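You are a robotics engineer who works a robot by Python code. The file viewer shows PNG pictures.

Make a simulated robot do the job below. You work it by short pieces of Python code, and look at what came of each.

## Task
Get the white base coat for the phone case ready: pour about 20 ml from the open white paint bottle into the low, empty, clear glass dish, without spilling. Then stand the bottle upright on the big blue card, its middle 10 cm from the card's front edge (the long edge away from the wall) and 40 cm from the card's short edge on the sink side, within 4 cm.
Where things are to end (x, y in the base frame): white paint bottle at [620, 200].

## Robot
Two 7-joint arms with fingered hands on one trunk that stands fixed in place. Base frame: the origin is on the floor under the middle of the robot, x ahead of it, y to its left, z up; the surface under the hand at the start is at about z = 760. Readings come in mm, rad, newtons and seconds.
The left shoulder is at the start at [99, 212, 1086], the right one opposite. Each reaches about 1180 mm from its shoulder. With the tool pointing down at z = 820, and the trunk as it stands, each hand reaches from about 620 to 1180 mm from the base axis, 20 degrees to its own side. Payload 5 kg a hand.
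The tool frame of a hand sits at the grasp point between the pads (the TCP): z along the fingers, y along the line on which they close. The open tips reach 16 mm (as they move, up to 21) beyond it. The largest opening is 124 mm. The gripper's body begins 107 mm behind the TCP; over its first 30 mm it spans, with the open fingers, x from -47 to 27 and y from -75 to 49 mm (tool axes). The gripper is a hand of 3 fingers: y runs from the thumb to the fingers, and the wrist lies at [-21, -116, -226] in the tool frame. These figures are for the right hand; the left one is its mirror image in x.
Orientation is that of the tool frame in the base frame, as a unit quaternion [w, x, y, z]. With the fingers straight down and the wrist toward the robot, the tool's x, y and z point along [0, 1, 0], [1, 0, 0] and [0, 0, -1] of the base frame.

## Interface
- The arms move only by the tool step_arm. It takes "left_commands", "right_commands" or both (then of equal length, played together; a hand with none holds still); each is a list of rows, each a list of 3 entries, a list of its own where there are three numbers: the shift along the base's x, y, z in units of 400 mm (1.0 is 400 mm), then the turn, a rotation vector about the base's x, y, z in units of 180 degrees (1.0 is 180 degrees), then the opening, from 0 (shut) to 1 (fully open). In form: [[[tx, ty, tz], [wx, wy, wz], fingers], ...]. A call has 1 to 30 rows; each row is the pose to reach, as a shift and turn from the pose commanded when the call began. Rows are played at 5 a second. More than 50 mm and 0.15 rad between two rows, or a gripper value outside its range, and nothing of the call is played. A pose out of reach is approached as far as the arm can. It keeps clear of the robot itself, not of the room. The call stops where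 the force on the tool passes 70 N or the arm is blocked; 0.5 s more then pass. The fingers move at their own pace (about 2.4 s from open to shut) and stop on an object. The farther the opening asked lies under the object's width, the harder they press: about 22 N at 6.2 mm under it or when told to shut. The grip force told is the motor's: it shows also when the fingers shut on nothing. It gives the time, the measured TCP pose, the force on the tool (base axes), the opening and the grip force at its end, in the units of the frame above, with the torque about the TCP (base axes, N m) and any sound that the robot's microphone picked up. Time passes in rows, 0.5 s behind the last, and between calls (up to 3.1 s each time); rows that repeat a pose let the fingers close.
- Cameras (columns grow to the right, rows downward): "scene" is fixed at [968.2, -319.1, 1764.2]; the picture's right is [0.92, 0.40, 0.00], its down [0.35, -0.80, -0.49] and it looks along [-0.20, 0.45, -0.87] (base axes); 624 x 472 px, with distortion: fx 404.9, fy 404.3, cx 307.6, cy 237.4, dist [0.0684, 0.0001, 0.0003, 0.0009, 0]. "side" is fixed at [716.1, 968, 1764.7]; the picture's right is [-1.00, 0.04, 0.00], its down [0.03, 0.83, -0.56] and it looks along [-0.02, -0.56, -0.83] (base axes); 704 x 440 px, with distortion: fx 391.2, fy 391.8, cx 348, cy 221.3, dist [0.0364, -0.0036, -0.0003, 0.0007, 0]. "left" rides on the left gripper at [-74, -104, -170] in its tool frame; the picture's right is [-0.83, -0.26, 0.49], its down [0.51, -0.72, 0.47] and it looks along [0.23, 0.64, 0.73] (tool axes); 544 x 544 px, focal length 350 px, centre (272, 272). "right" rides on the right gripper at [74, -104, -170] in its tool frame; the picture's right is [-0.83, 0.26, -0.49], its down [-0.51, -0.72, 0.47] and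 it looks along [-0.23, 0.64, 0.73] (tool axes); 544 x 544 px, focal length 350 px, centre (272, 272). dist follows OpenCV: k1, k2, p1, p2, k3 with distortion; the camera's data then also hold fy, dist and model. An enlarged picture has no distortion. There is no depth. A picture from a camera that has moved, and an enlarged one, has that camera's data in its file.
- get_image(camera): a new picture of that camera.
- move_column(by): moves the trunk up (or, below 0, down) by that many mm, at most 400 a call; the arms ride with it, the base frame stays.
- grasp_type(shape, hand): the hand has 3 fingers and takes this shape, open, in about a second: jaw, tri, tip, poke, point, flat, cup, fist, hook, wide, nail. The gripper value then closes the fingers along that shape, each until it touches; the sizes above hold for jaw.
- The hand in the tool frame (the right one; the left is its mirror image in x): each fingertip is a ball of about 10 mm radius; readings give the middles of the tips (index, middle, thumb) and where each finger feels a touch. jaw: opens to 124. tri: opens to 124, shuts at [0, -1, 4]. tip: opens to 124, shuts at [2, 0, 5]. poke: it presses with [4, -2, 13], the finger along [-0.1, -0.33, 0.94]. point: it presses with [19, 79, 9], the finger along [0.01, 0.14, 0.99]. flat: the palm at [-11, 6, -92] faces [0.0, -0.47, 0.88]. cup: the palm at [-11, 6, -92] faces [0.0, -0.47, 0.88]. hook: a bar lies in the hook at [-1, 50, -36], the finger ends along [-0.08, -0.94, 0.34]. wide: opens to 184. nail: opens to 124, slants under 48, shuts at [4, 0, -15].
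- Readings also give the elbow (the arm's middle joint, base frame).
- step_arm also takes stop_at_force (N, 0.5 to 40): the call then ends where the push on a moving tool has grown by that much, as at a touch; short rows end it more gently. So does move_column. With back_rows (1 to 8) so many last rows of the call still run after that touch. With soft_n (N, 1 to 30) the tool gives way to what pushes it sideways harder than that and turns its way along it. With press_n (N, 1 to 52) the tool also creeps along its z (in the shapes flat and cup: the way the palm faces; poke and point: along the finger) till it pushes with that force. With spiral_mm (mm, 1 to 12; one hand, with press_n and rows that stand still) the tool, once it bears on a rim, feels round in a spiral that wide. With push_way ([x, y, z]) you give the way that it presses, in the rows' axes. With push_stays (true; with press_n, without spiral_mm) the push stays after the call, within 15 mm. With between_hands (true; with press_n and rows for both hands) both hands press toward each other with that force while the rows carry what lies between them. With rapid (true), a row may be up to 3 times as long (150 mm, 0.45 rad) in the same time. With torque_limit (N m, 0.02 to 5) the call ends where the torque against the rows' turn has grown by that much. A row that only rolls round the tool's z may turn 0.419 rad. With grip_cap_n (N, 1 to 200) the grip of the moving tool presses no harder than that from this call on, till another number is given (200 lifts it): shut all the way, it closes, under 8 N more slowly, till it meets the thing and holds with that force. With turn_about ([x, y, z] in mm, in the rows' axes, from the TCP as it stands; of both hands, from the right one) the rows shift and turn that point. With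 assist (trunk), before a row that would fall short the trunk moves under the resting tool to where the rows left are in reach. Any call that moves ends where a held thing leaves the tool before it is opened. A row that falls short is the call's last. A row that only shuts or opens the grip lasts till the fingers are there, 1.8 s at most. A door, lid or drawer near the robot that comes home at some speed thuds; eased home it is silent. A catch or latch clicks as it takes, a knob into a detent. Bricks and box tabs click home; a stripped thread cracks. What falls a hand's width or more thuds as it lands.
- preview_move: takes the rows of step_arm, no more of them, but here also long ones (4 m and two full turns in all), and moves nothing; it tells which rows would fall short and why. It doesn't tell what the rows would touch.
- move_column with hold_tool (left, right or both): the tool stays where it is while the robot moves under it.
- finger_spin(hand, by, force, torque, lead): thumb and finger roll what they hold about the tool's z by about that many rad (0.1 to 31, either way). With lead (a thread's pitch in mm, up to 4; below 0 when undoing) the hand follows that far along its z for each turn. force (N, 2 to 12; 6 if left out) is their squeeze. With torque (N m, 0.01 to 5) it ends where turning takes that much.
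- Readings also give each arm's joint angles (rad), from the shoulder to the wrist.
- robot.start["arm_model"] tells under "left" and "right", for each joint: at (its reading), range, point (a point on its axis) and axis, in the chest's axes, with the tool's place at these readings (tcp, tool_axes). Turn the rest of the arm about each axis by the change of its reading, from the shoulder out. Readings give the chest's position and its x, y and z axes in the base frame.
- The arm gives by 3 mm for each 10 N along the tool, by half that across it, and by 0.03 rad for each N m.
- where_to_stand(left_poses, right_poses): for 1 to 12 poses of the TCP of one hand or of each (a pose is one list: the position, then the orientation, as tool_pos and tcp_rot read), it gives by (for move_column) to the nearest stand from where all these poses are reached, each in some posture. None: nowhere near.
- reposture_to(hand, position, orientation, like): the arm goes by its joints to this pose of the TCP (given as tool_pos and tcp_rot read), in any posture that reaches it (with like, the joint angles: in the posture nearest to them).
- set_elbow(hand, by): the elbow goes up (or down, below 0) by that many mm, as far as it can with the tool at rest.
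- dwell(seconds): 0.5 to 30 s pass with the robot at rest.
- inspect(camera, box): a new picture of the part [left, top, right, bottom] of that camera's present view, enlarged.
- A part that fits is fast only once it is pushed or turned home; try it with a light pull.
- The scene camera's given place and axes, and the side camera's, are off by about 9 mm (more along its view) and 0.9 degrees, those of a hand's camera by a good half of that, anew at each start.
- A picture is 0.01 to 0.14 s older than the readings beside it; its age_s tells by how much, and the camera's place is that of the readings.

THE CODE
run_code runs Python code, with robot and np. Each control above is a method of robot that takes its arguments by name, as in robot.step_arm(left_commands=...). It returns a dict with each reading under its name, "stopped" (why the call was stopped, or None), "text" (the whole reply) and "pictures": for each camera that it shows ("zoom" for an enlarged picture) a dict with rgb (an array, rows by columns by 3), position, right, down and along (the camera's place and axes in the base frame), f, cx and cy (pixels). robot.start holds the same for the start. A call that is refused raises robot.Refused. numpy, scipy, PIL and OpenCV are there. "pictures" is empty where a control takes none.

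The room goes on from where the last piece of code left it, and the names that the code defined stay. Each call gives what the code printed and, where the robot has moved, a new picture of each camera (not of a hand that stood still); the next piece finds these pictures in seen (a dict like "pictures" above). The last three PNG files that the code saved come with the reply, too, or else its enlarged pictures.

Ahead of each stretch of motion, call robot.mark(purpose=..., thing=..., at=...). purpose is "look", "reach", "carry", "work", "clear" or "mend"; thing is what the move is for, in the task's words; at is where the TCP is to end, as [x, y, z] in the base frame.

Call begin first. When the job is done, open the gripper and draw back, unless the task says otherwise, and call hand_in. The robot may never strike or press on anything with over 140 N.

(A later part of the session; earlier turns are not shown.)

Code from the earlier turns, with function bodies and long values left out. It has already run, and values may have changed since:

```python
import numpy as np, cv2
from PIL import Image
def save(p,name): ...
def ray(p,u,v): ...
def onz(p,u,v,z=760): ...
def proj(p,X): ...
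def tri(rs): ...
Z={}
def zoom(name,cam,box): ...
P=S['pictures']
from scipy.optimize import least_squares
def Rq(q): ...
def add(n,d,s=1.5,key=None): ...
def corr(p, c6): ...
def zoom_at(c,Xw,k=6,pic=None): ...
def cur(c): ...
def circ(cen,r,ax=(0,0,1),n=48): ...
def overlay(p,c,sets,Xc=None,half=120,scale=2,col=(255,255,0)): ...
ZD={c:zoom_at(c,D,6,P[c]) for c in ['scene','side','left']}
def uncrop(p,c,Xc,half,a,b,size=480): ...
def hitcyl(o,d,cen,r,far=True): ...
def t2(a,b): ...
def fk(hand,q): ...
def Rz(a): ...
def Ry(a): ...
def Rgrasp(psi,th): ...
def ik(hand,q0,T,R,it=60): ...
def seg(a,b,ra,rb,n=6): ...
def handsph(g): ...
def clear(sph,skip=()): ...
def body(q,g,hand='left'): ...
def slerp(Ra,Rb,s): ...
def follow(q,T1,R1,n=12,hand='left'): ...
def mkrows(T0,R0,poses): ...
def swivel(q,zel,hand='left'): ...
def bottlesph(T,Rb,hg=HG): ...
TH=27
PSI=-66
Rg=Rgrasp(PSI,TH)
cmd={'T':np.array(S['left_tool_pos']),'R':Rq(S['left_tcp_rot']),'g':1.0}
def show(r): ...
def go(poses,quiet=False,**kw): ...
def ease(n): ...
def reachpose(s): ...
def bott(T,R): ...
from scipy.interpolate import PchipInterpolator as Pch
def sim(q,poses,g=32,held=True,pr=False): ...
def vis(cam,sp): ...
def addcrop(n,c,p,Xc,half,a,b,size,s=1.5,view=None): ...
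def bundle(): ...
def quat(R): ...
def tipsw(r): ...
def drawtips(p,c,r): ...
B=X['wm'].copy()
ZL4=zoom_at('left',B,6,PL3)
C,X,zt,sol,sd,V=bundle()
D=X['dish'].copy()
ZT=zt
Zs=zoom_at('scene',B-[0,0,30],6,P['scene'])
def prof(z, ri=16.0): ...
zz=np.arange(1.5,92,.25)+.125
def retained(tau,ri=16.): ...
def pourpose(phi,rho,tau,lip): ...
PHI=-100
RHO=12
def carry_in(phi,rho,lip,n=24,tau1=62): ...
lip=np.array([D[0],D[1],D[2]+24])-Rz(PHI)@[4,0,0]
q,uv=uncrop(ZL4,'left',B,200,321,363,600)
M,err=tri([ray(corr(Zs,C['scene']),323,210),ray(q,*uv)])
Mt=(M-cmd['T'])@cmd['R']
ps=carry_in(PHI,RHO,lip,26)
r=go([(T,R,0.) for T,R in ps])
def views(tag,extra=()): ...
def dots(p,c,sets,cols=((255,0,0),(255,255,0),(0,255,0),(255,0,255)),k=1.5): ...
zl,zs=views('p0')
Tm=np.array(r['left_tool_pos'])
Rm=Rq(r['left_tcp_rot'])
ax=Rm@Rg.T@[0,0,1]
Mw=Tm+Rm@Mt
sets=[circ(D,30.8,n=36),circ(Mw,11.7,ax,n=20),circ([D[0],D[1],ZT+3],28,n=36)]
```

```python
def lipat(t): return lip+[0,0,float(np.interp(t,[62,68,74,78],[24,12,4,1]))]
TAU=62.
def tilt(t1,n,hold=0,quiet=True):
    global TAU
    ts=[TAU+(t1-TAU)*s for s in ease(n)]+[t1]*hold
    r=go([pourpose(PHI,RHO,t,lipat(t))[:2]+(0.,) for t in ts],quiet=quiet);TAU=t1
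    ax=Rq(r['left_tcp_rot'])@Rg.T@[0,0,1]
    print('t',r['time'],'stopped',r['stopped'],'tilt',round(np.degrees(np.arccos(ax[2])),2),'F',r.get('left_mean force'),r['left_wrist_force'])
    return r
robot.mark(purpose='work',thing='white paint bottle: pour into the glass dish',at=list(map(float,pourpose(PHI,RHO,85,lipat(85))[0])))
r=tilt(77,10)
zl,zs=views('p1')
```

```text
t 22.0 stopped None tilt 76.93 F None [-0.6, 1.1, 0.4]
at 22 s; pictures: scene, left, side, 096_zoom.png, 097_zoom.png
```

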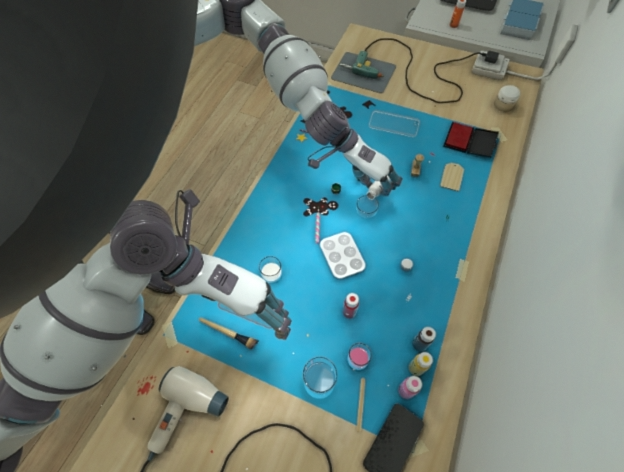

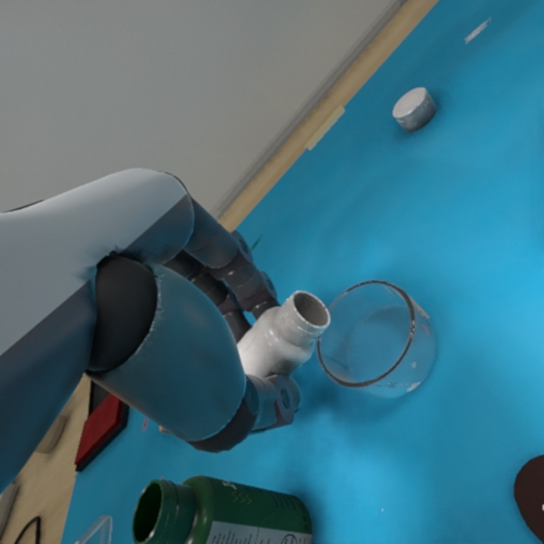

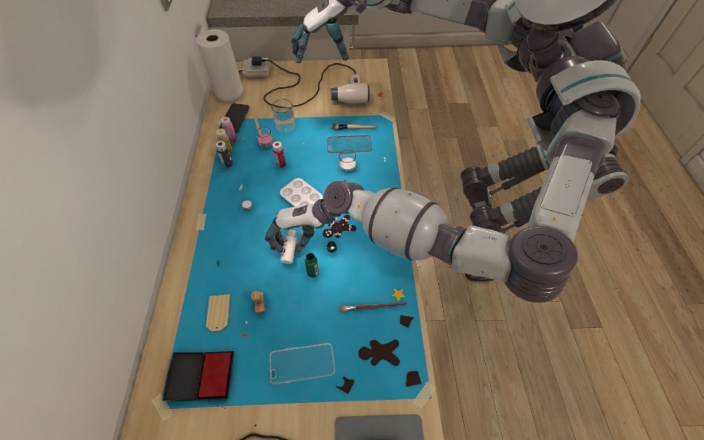

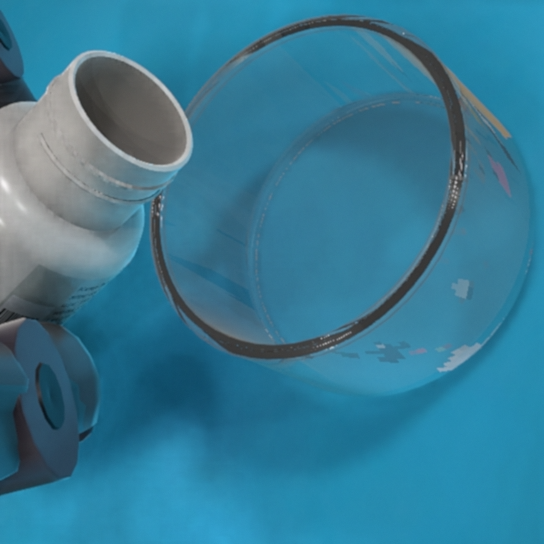

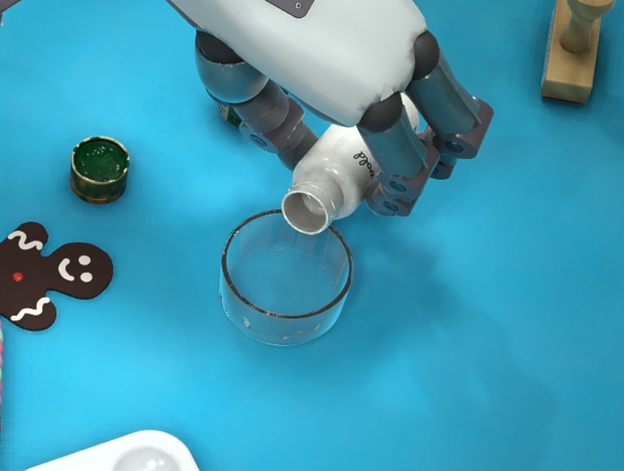

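```python
def views(tag):
    zl=robot.inspect(camera='left',box=[280,255,450,425])['pictures']['zoom']
    zs=robot.inspect(camera='scene',box=[320,160,424,239])['pictures']['zoom']
    Z[tag+'l']=zl;Z[tag+'s']=zs
    return zl,zs
def whitefrac(zs):
    q=corr(zs,C['scene']);pts=np.vstack([circ([D[0],D[1],ZT+4],rr,n=24) for rr in (0.1,6,12,18)])
    uv=proj(q,pts).round().astype(int);c=zs['rgb'][uv[:,1],uv[:,0]].astype(float)
    return (c[:,0]/c[:,2]>.7).mean()
zl0,zs0=views('p1b');w=whitefrac(zs0);print('white',w)
if w<.05:
    r=tilt(81,6)
    zl,zs=views('p2');print(whitefrac(zs))
```

```text
white 0.0
t 25.5 stopped None tilt 80.83 F None [-0.2, -0.1, -0.8]
0.0
at 26 s; pictures: scene, left, side, 100_zoom.png, 102_zoom.png, 103_zoom.png
```

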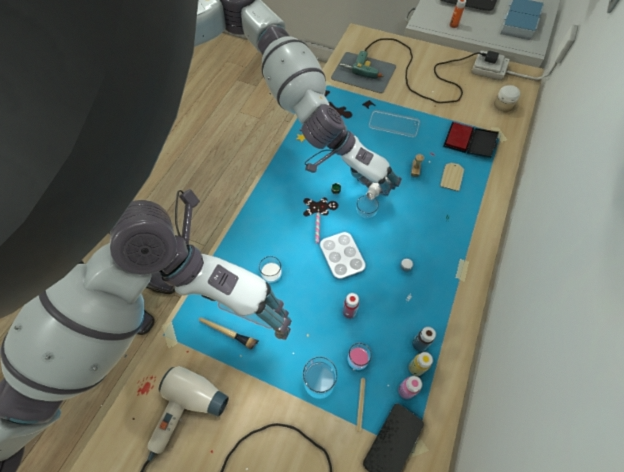

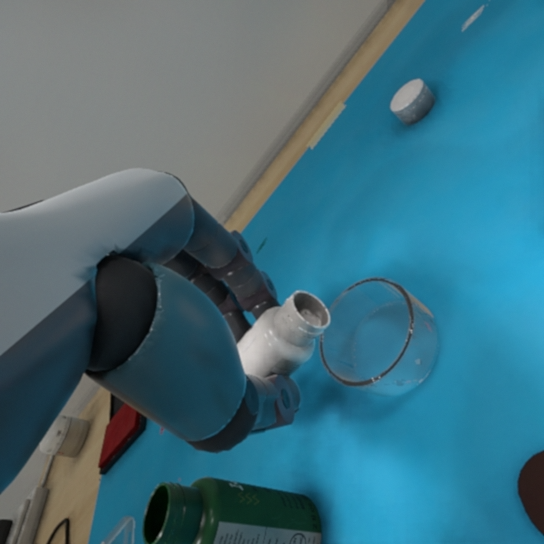

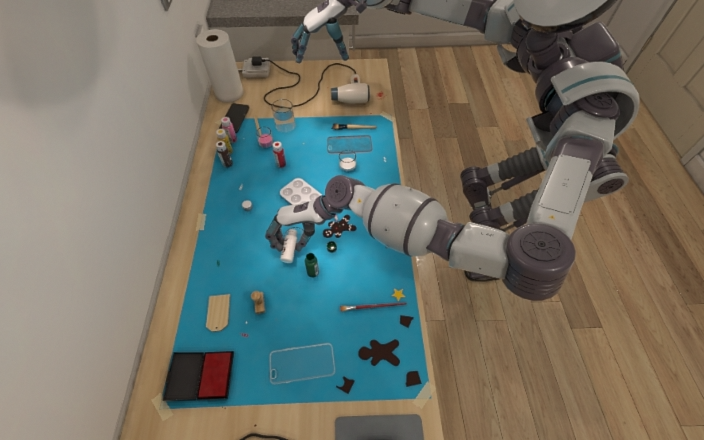

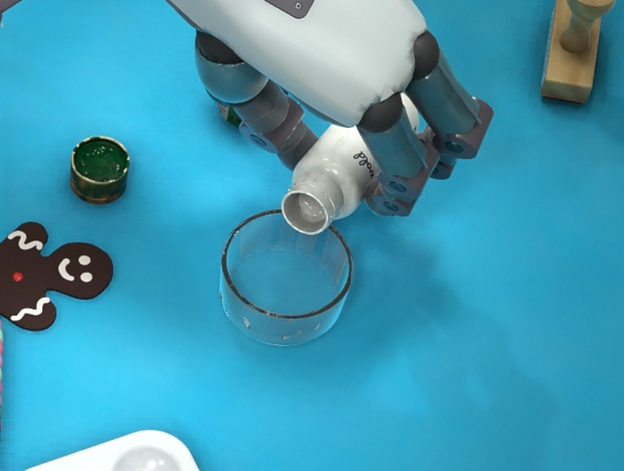

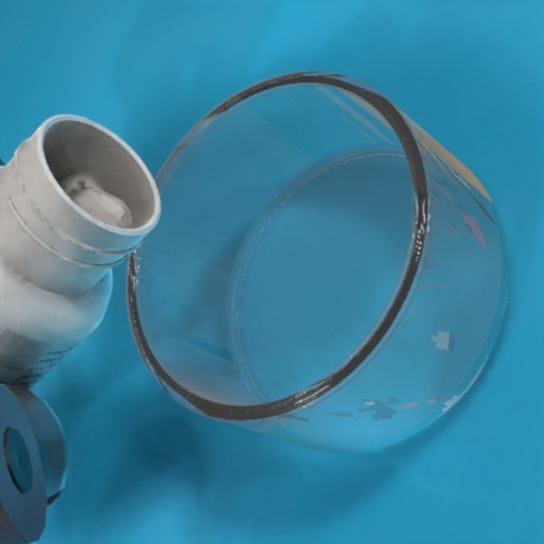

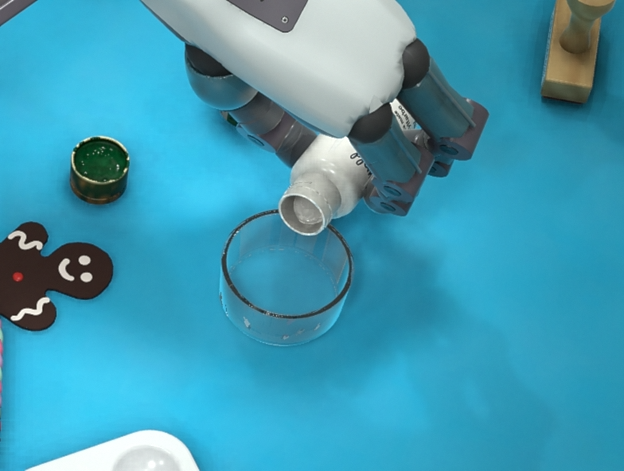

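```python
zl,zs=views('p2b');print(whitefrac(zs))
zm=robot.inspect(camera='left',box=[270,270,362,362])['pictures']['zoom']
```

```text
0.0
at 28 s; pictures: 105_zoom.png, 106_zoom.png, 107_zoom.png
```

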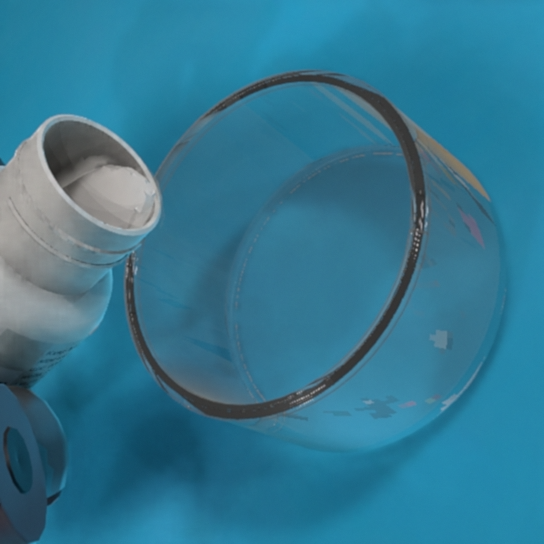

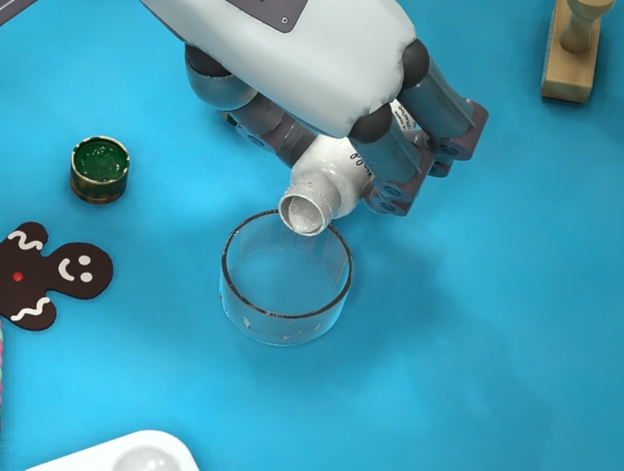

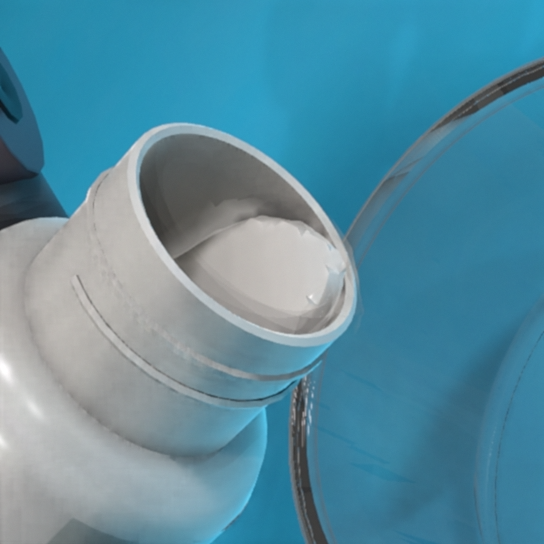

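```python
r=tilt(85,6)
zl,zs=views('p3');print(whitefrac(zs))
```

```text
t 29.0 stopped None tilt 84.75 F None [-0.2, -0.6, -0.1]
0.052083333333333336
at 29 s; pictures: scene, left, side, 109_zoom.png, 110_zoom.png
```

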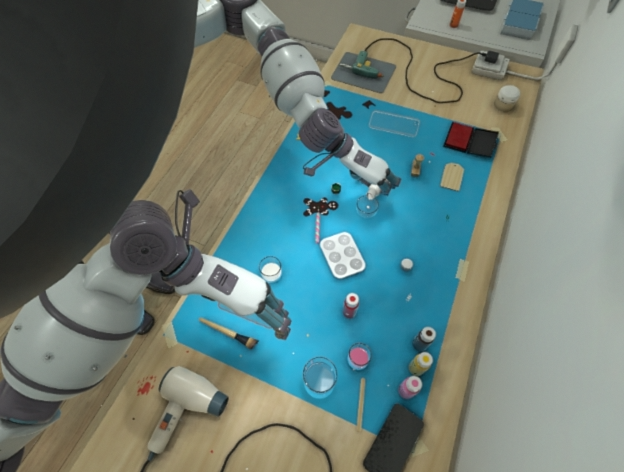

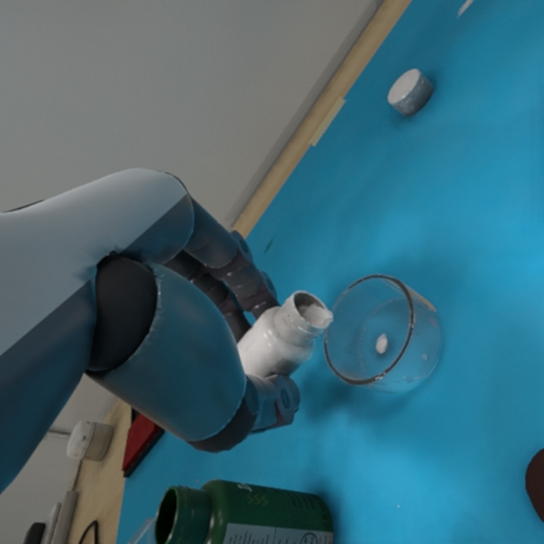

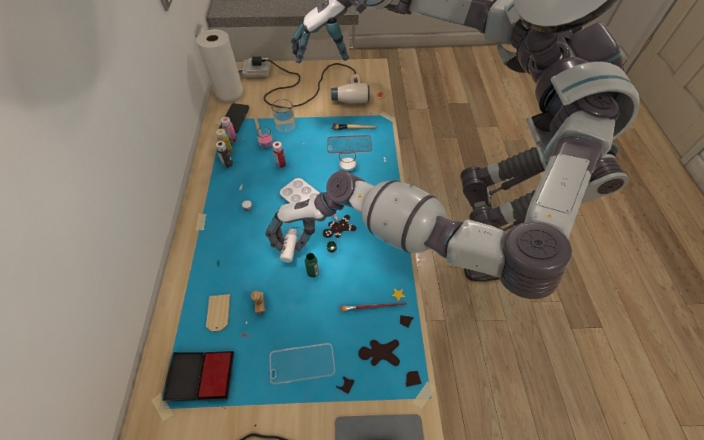

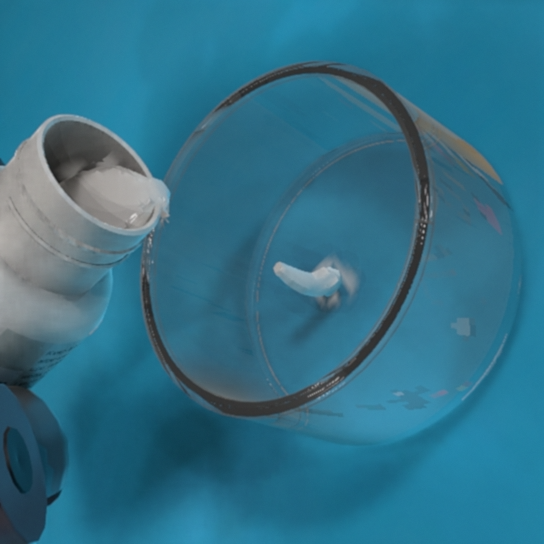

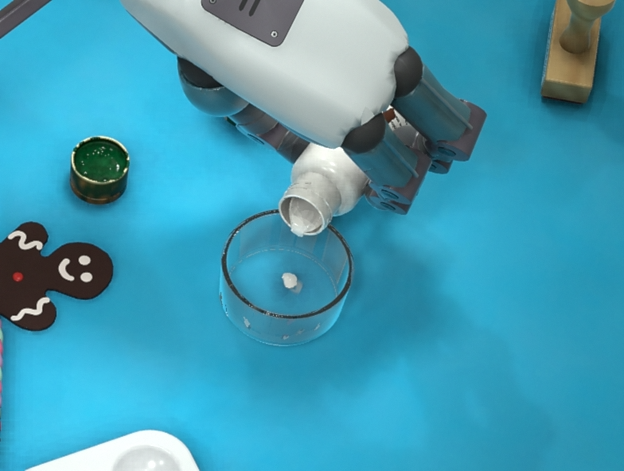

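```python
zl,zs=views('p3b');print(whitefrac(zs))
```

```text
0.6979166666666666
at 32 s; pictures: 112_zoom.png, 113_zoom.png
```

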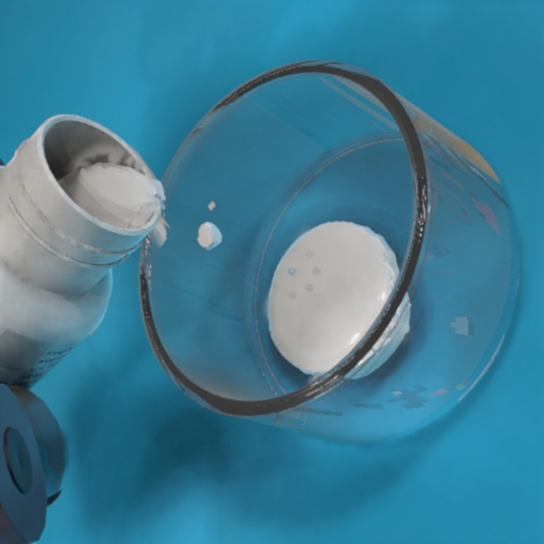

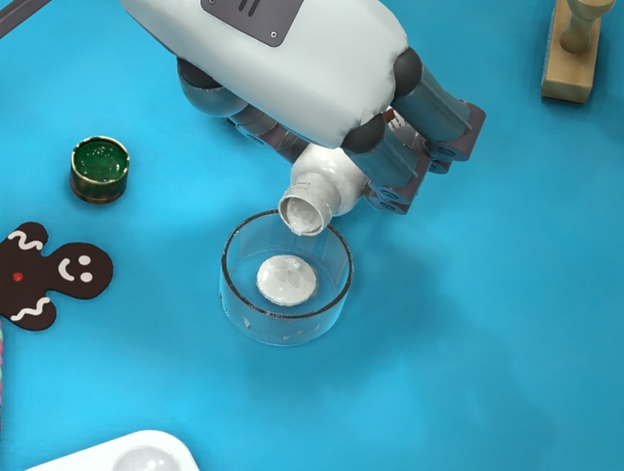

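```python
from scipy.ndimage import map_coordinates,gaussian_filter
RR=30.7
def rimfit(p,c,D0=None,it=3,freeR=False):
    q=corr(p,C[c]);g=gaussian_filter(p['rgb'][:,:,1:].astype(float).mean(2),1.);cen=np.array(D if D0 is None else D0,float)
    for k in range(it):
        pts=circ(cen,RR,n=90);uv=proj(q,pts);tn=np.roll(uv,-1,0)-np.roll(uv,1,0);nn=np.c_[tn[:,1],-tn[:,0]];nn/=np.linalg.norm(nn,axis=1)[:,None]
        w=(22 if k==0 else 9)*(1 if c=='left' else .4);s=np.arange(-w,w+.01,.25);good=[];off=[]
        for i in range(len(uv)):
            v=map_coordinates(g,[uv[i,1]-.5+s*nn[i,1],uv[i,0]-.5+s*nn[i,0]],order=1,mode='nearest')
            m=np.median(np.r_[v[:6],v[-6:]]);lo=v.min()
            if m-lo>20:
                wt=np.clip((m+lo)/2-v,0,None);good.append(i);off.append((wt*s).sum()/wt.sum())
        good=np.array(good);tg=uv[good]+np.array(off)[:,None]*nn[good]
        f=lambda x:np.r_[((proj(q,circ(x,RR,n=90)[good])-tg)*nn[good]).sum(1),(x-D)/3]
        sol=least_squares(f,cen,loss='soft_l1',f_scale=.7);cen=sol.x
    return cen,len(good),np.std(sol.fun[:-3])
ims=[]
for k in ['p0l','p1l','p2bl','p3bl']:
    cen,n,sdv=rimfit(Z[k],'left');print(k,cen,n,sdv)
    ims.append(dots(Z[k],'left',[circ(cen,RR,n=36),circ(cen-[0,0,25],28,n=48),circ(cen-[0,0,28.4],30,n=48)],k=1.3))
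print(rimfit(Z['p3bs'],'scene'),rimfit(ZD['side'],'side'),rimfit(ZD['scene'],'scene'))
Image.fromarray(np.vstack([np.hstack(ims[:2]),np.hstack(ims[2:])])).save('a.png')
zl,zs=views('p3c')
Image.fromarray(np.hstack([zl['rgb'],cv2.resize(zs['rgb'][150:380,170:400],(544,544))])).save('b.png')
```

```text
p0l [860.8  351.2  789.93] 90 1.2808399012385459
p1l [859.   350.94 789.3 ] 79 1.6669934733116092
p2bl [859.21 351.11 788.68] 78 1.7045340156060196
p3bl [859.   352.81 789.58] 80 1.9642729028357557
(array([859.39, 350.6 , 788.73]), 77, np.float64(0.3403463766289509)) (array([859.48, 350.52, 789.91]), 89, np.float64(0.5025918854749225)) (array([859.52, 349.95, 789.83]), 89, np.float64(0.4026346129990972))
at 34 s; pictures: a.png, b.png
```

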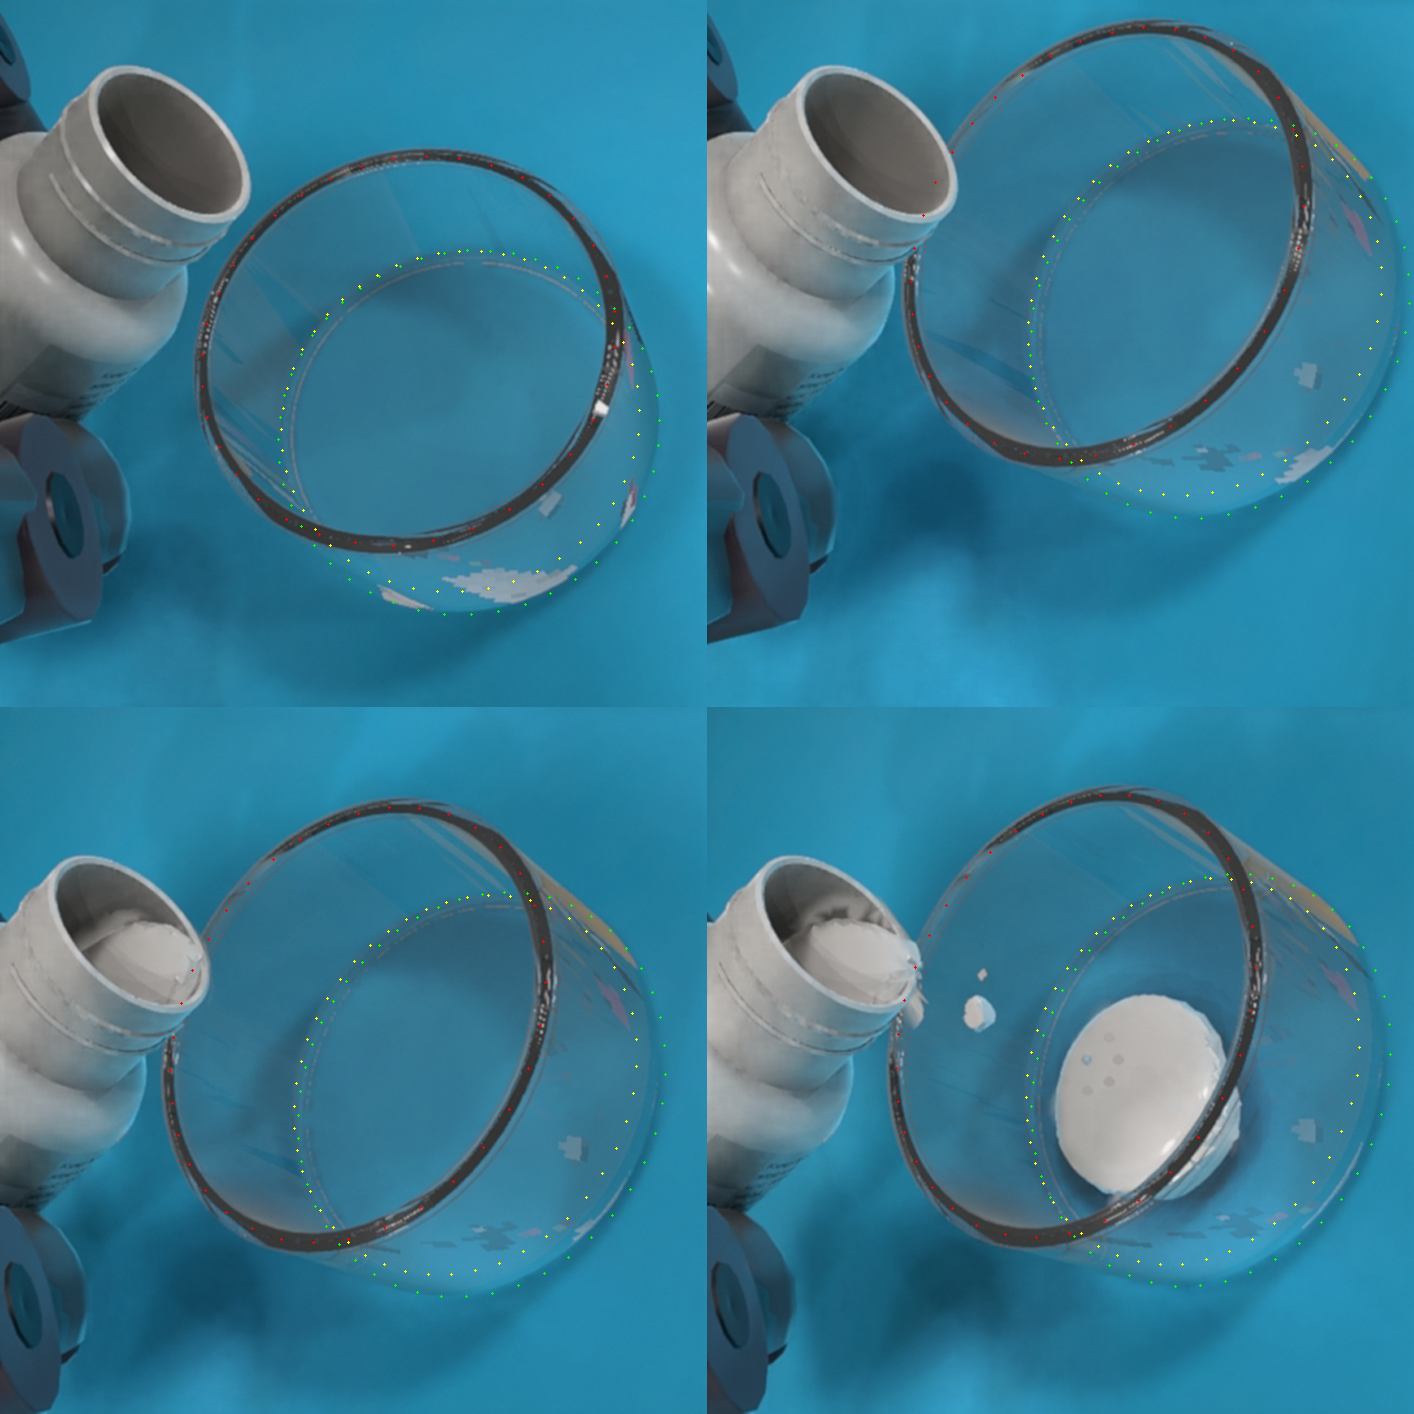

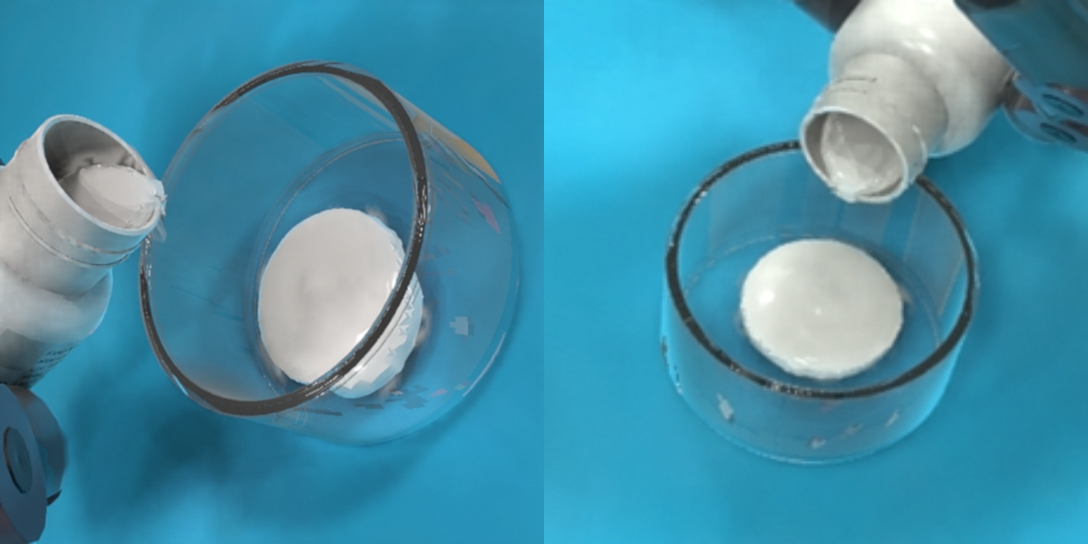

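```python
def whitemask(p,thr=.72):
    im=cv2.GaussianBlur(p['rgb'],(0,0),.8).astype(float)
    return (im[:,:,0]/(im[:,:,2]+1)>thr)&(im[:,:,0]>95)
def edgepts(p,c,cen,z,rmax=36):
    # outline of the white patch, along rays from its middle in the plane z
    q=corr(p,C[c]);m=whitemask(p).astype(float);dark=p['rgb'].max(2)<95;out=[]
    for a in np.linspace(0,2*np.pi,72,endpoint=False):
        rr=np.arange(3,rmax,.1);W=np.c_[cen[0]+rr*np.cos(a),cen[1]+rr*np.sin(a),np.full(len(rr),z)];uv=proj(q,W)
        v=map_coordinates(m,[uv[:,1]-.5,uv[:,0]-.5],order=1);i=np.argmax(v<.5)
        j=uv[i:i+12].astype(int).clip(0,[p['rgb'].shape[1]-1,p['rgb'].shape[0]-1])
        if i>0 and not dark[j[:,1],j[:,0]].any(): out.append(uv[i])
    return np.array(out)
def puddle(tag,z0=-22):
    cl=rimfit(Z[tag+'l'],'left')[0];cs=rimfit(Z[tag+'s'],'scene')[0]
    E=[(corr(Z[tag+k],C[c]),edgepts(Z[tag+k],c,cc,cc[2]+z0),cc) for k,c,cc in [('l','left',cl),('s','scene',cs)]]
    def f(x):
        return np.concatenate([[np.linalg.norm(onz(q,*uv,z=cc[2]+x[2])[:2]-cc[:2]-x[:2])-x[3] for uv in e] for q,e,cc in E])
    s=least_squares(f,[0,0,z0,16],loss='soft_l1',f_scale=.3)
    return s.x,np.median(np.abs(s.fun)),[len(e[1]) for e in E]
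print(puddle('p3b'),puddle('p3c'))
r=tilt(90,6)
zl,zs=views('p4');print(puddle('p4'))
def both(zl,zs,name='b.png'): Image.fromarray(np.hstack([zl['rgb'],cv2.resize(zs['rgb'][150:380,170:400],(544,544),interpolation=cv2.INTER_CUBIC)])).save(name)
both(zl,zs)
```

```text
(array([  0.16,   7.23, -24.03,  15.07]), np.float64(0.2229796275424647), [44, 72]) (array([  0.61,   7.26, -23.93,  17.43]), np.float64(0.21724600865422872), [44, 65])
t 35.2 stopped None tilt 89.77 F None [0.7, -0.9, -1.2]
(array([  1.05,   7.58, -24.24,  19.51]), np.float64(0.27795899469656504), [36, 63])
at 35 s; pictures: scene, left, side, b.png
```

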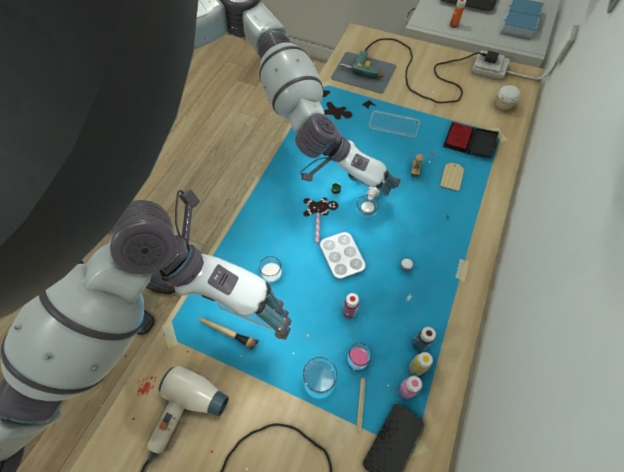

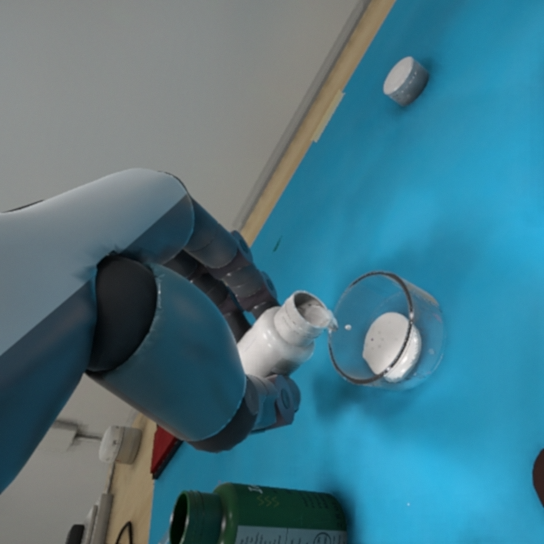

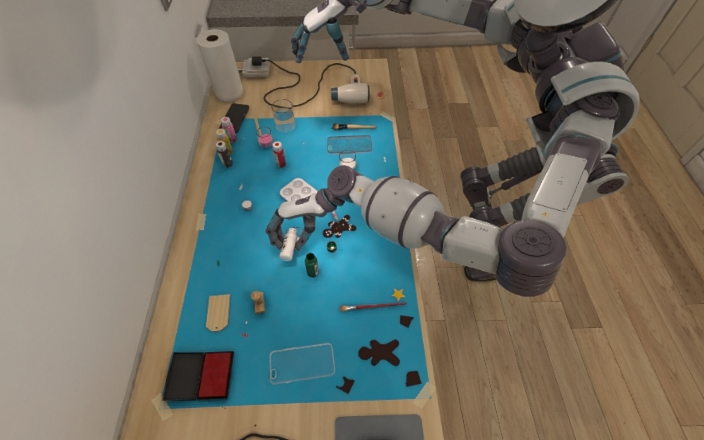

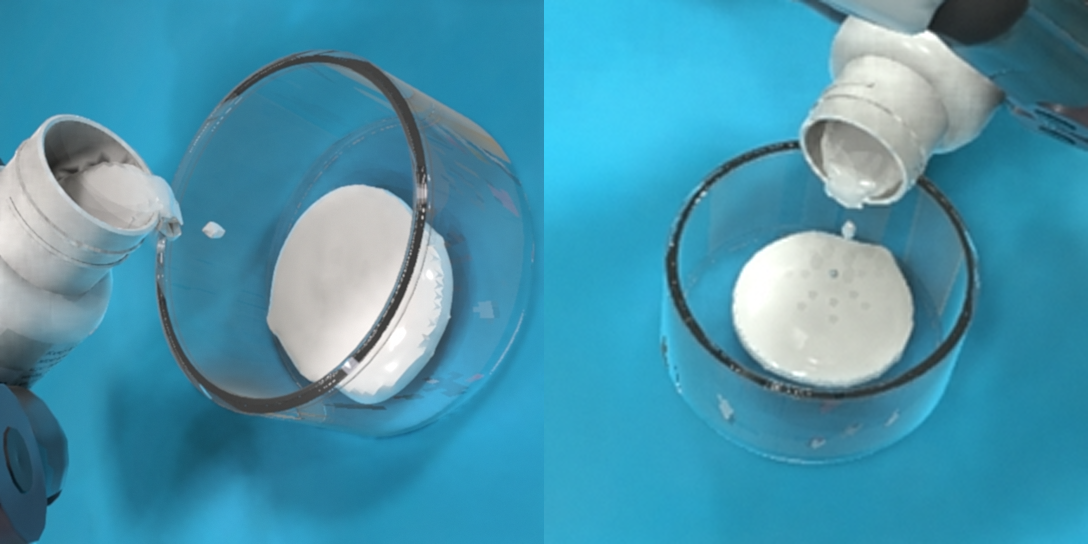

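```python
zl,zs=views('p4a');print(puddle('p4a'));both(zl,zs,'a.png')
d=robot.dwell(seconds=2);print(d['time'],d.get('left_mean force'),d['left_wrist_force'])
zl,zs=views('p4b');print(puddle('p4b'));both(zl,zs)
```

```text
(array([  0.52,   5.56, -17.94,  24.41]), np.float64(0.6371230173289746), [35, 38])
41.3 [0.04, -0.05, -0.45] [0.3, -0.5, -0.5]
(array([  0.04,   1.63, -17.65,  28.08]), np.float64(0.2626287685115365), [32, 31])
at 41 s; pictures: scene, side, a.png, b.png
```

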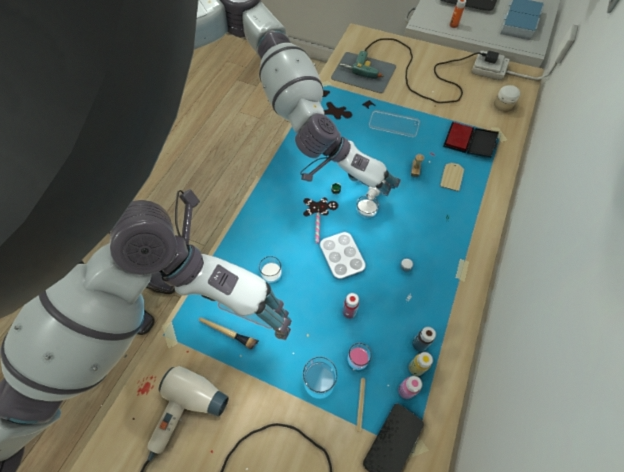

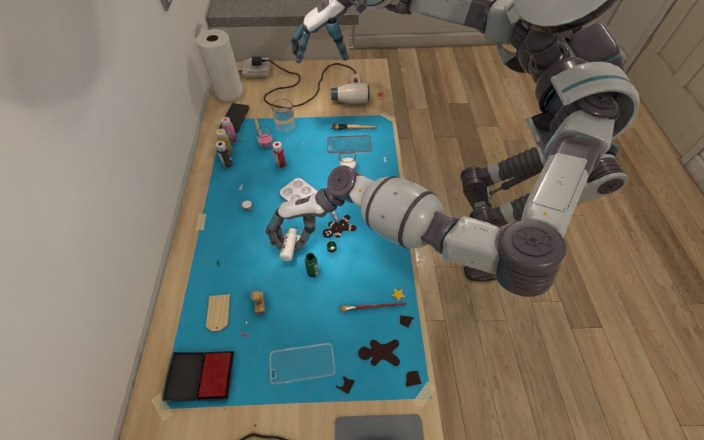

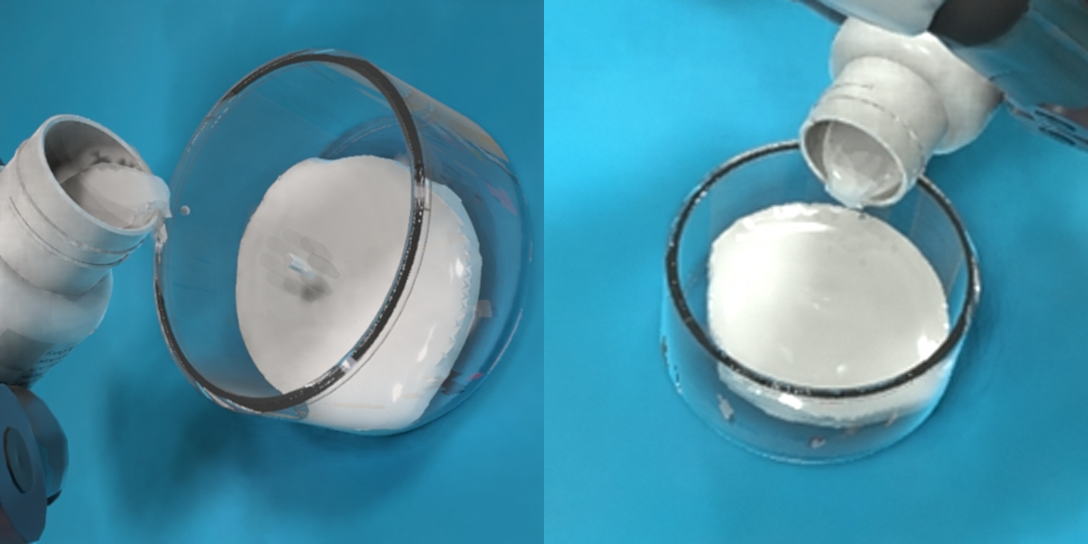

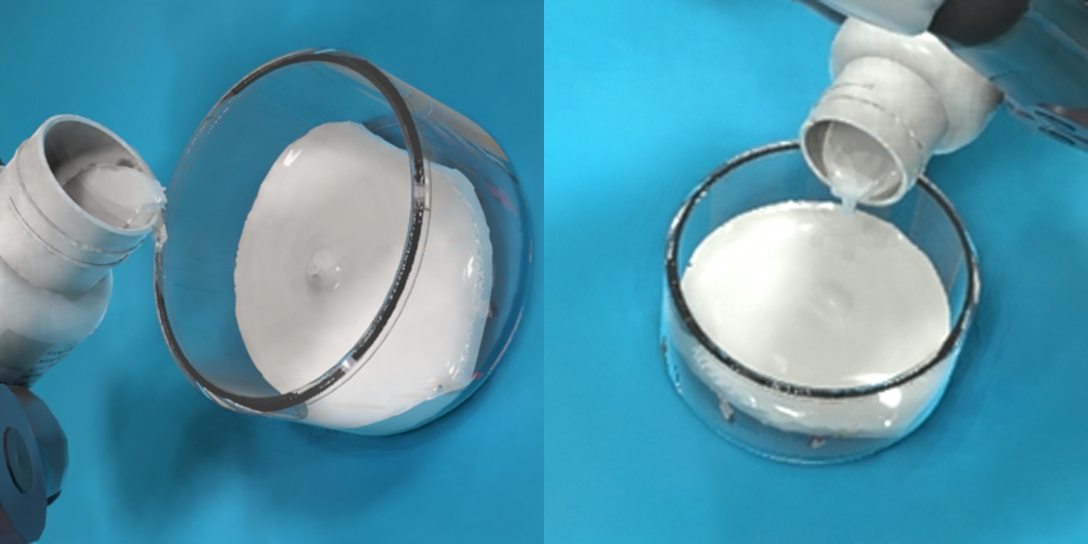

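```python
zl,zs=views('p4c');both(zl,zs,'a.png')
def frames(tag):
    out=[]
    for k,c in [('l','left'),('s','scene')]:
        cc=rimfit(Z[tag+k],c)[0];q=corr(Z[tag+k],C[c]);q['position']=q['position']-cc;out.append(q)
    return out   # cameras in a frame with origin at the rim's middle
def sb(u,v): return ((u-544)*230/544+170,v*230/544+150)
ql,qs=frames('p4b');print('dimple',tri([ray(ql,323,270),ray(qs,*sb(838,298))]))
ql,qs=frames('p3');print('first blob',tri([ray(ql,327,282),ray(qs,290,282)]))
def walledge(tag):
    out=[]
    for q,k in zip(frames(tag),'ls'):
        p=Z[tag+k];m=whitemask(p).astype(float);az=np.arctan2(-q['position'][1],-q['position'][0]);o=[]
        for da in np.radians(np.arange(-60,61,15)):
            zs_=np.arange(-27,-8,.05);rr=29.6+zs_*(1.2/26)
            uv=proj(q,np.c_[rr*np.cos(az+da),rr*np.sin(az+da),zs_]);v=map_coordinates(m,[uv[:,1]-.5,uv[:,0]-.5],order=1)
            o.append((round(np.degrees(az+da)),round(float(zs_[np.argmax(v<.5)]),1)))
        out.append(o)
    return out
for t in ['p4a','p4b','p4c']:
    for o in walledge(t): print(t,o)
ql,qs=frames('p4c')
def dots2(p,q,sets,k=2,cols=((255,0,0),(255,255,0),(0,160,0),(255,0,255))):
    im=cv2.resize(p['rgb'],None,fx=k,fy=k,interpolation=cv2.INTER_CUBIC)
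    for s,col in zip(sets,cols):
        for u in proj(q,s): cv2.circle(im,(int(u[0]*k),int(u[1]*k)),1,col,-1)
    return im
Image.fromarray(dots2(zl,ql,[circ([0,0,-26],28,n=60),circ([0,0,-22],28.6,n=60),circ([0,0,-18],28.8,n=60)])).save('b.png')
```

```text
dimple (array([  3.19,   7.75, -19.78]), [0.3, 0.3])
first blob (array([  2.19,   5.64, -22.36]), [0.0, 0.0])
p4a [(-31, -27.0), (-16, -27.0), (-1, -23.7), (14, -20.1), (29, -18.6), (44, -17.7), (59, -17.7), (74, -17.2), (89, -17.2)]
p4a [(39, -16.2), (54, -17.2), (69, -16.8), (84, -16.6), (99, -16.6), (114, -16.9), (129, -17.9), (144, -19.6), (159, -27.0)]
p4b [(-31, -27.0), (-16, -18.9), (-1, -17.7), (14, -17.7), (29, -17.6), (44, -17.4), (59, -17.4), (74, -16.9), (89, -17.0)]
p4b [(39, -16.2), (54, -15.8), (69, -16.2), (84, -16.0), (99, -15.9), (114, -16.9), (129, -17.0), (144, -17.0), (159, -17.1)]
p4c [(-31, -18.2), (-16, -17.5), (-1, -17.3), (14, -17.2), (29, -17.1), (44, -16.4), (59, -16.4), (74, -16.2), (89, -16.9)]
p4c [(39, -16.2), (54, -15.8), (69, -16.4), (84, -16.6), (99, -16.5), (114, -16.0), (129, -17.0), (144, -16.3), (159, -17.0)]
at 44 s; pictures: a.png, b.png
```

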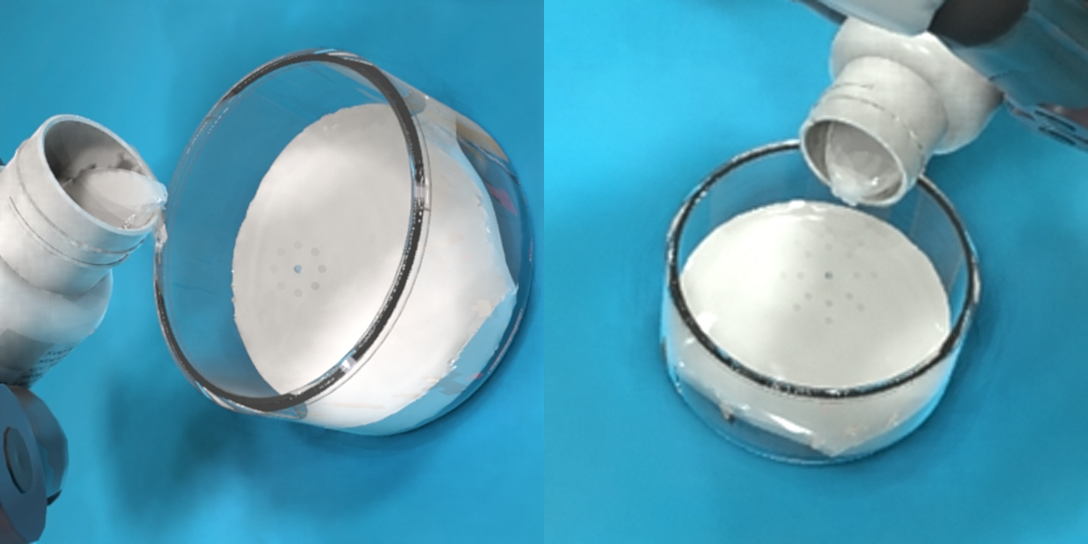

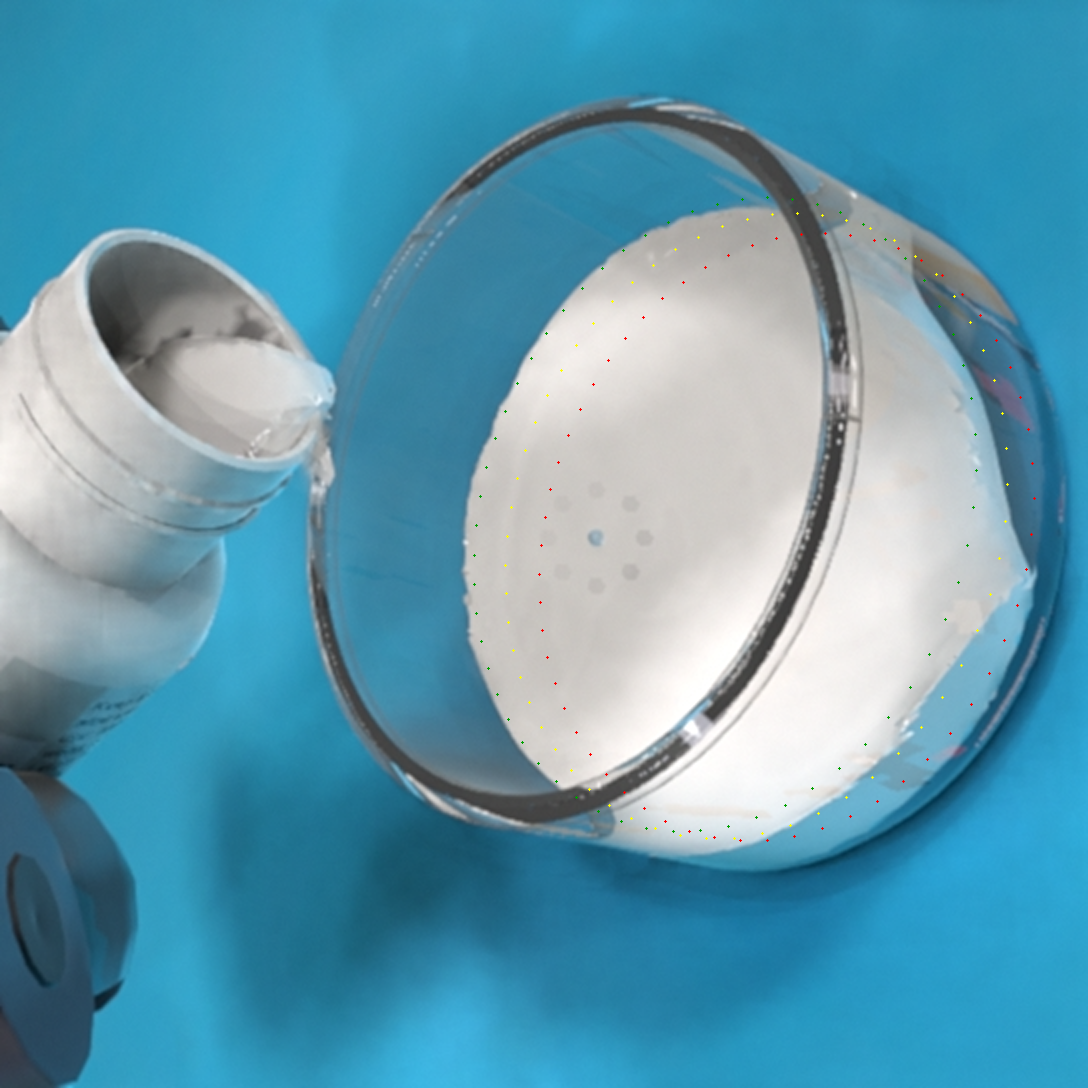

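```python
ql,qs=frames('p4c');print('blue dot',tri([ray(ql,298,269),ray(qs,*sb(828.5,275))]))
ims=[]
for i in range(3):
    if i: d=robot.dwell(seconds=.5);print(d['time'],d.get('left_mean force'))
    zl,zs=views(f'p5{i}')
    ims.append(np.hstack([zl['rgb'],cv2.resize(zs['rgb'][150:380,170:400],(544,544),interpolation=cv2.INTER_CUBIC)]))
    for o in walledge(f'p5{i}'): print([z for a,z in o])
for i in range(3): Image.fromarray(ims[i]).save(f'c{i}.png')
```

```text
blue dot (array([  0.3 ,   7.34, -11.86]), [0.1, 0.1])
[-17.9, -17.5, -17.3, -17.2, -17.1, -16.5, -16.6, -16.4, -16.7]
[-15.4, -15.8, -16.2, -16.0, -15.8, -16.8, -16.9, -16.5, -17.1]
47.6 [0.09, 0.2, -0.4]
[-17.7, -17.5, -17.3, -17.2, -17.1, -16.5, -16.4, -16.4, -16.7]
[-15.4, -15.8, -16.2, -16.0, -15.8, -16.8, -17.0, -16.5, -17.1]
48.4 [0.03, 0.4, -0.36]
[-17.7, -17.5, -17.3, -17.2, -17.1, -16.5, -16.4, -16.4, -16.7]
[-15.4, -15.8, -16.2, -16.0, -16.5, -16.8, -16.9, -16.5, -17.1]
at 48 s; pictures: scene, side, c0.png, c1.png, c2.png
```

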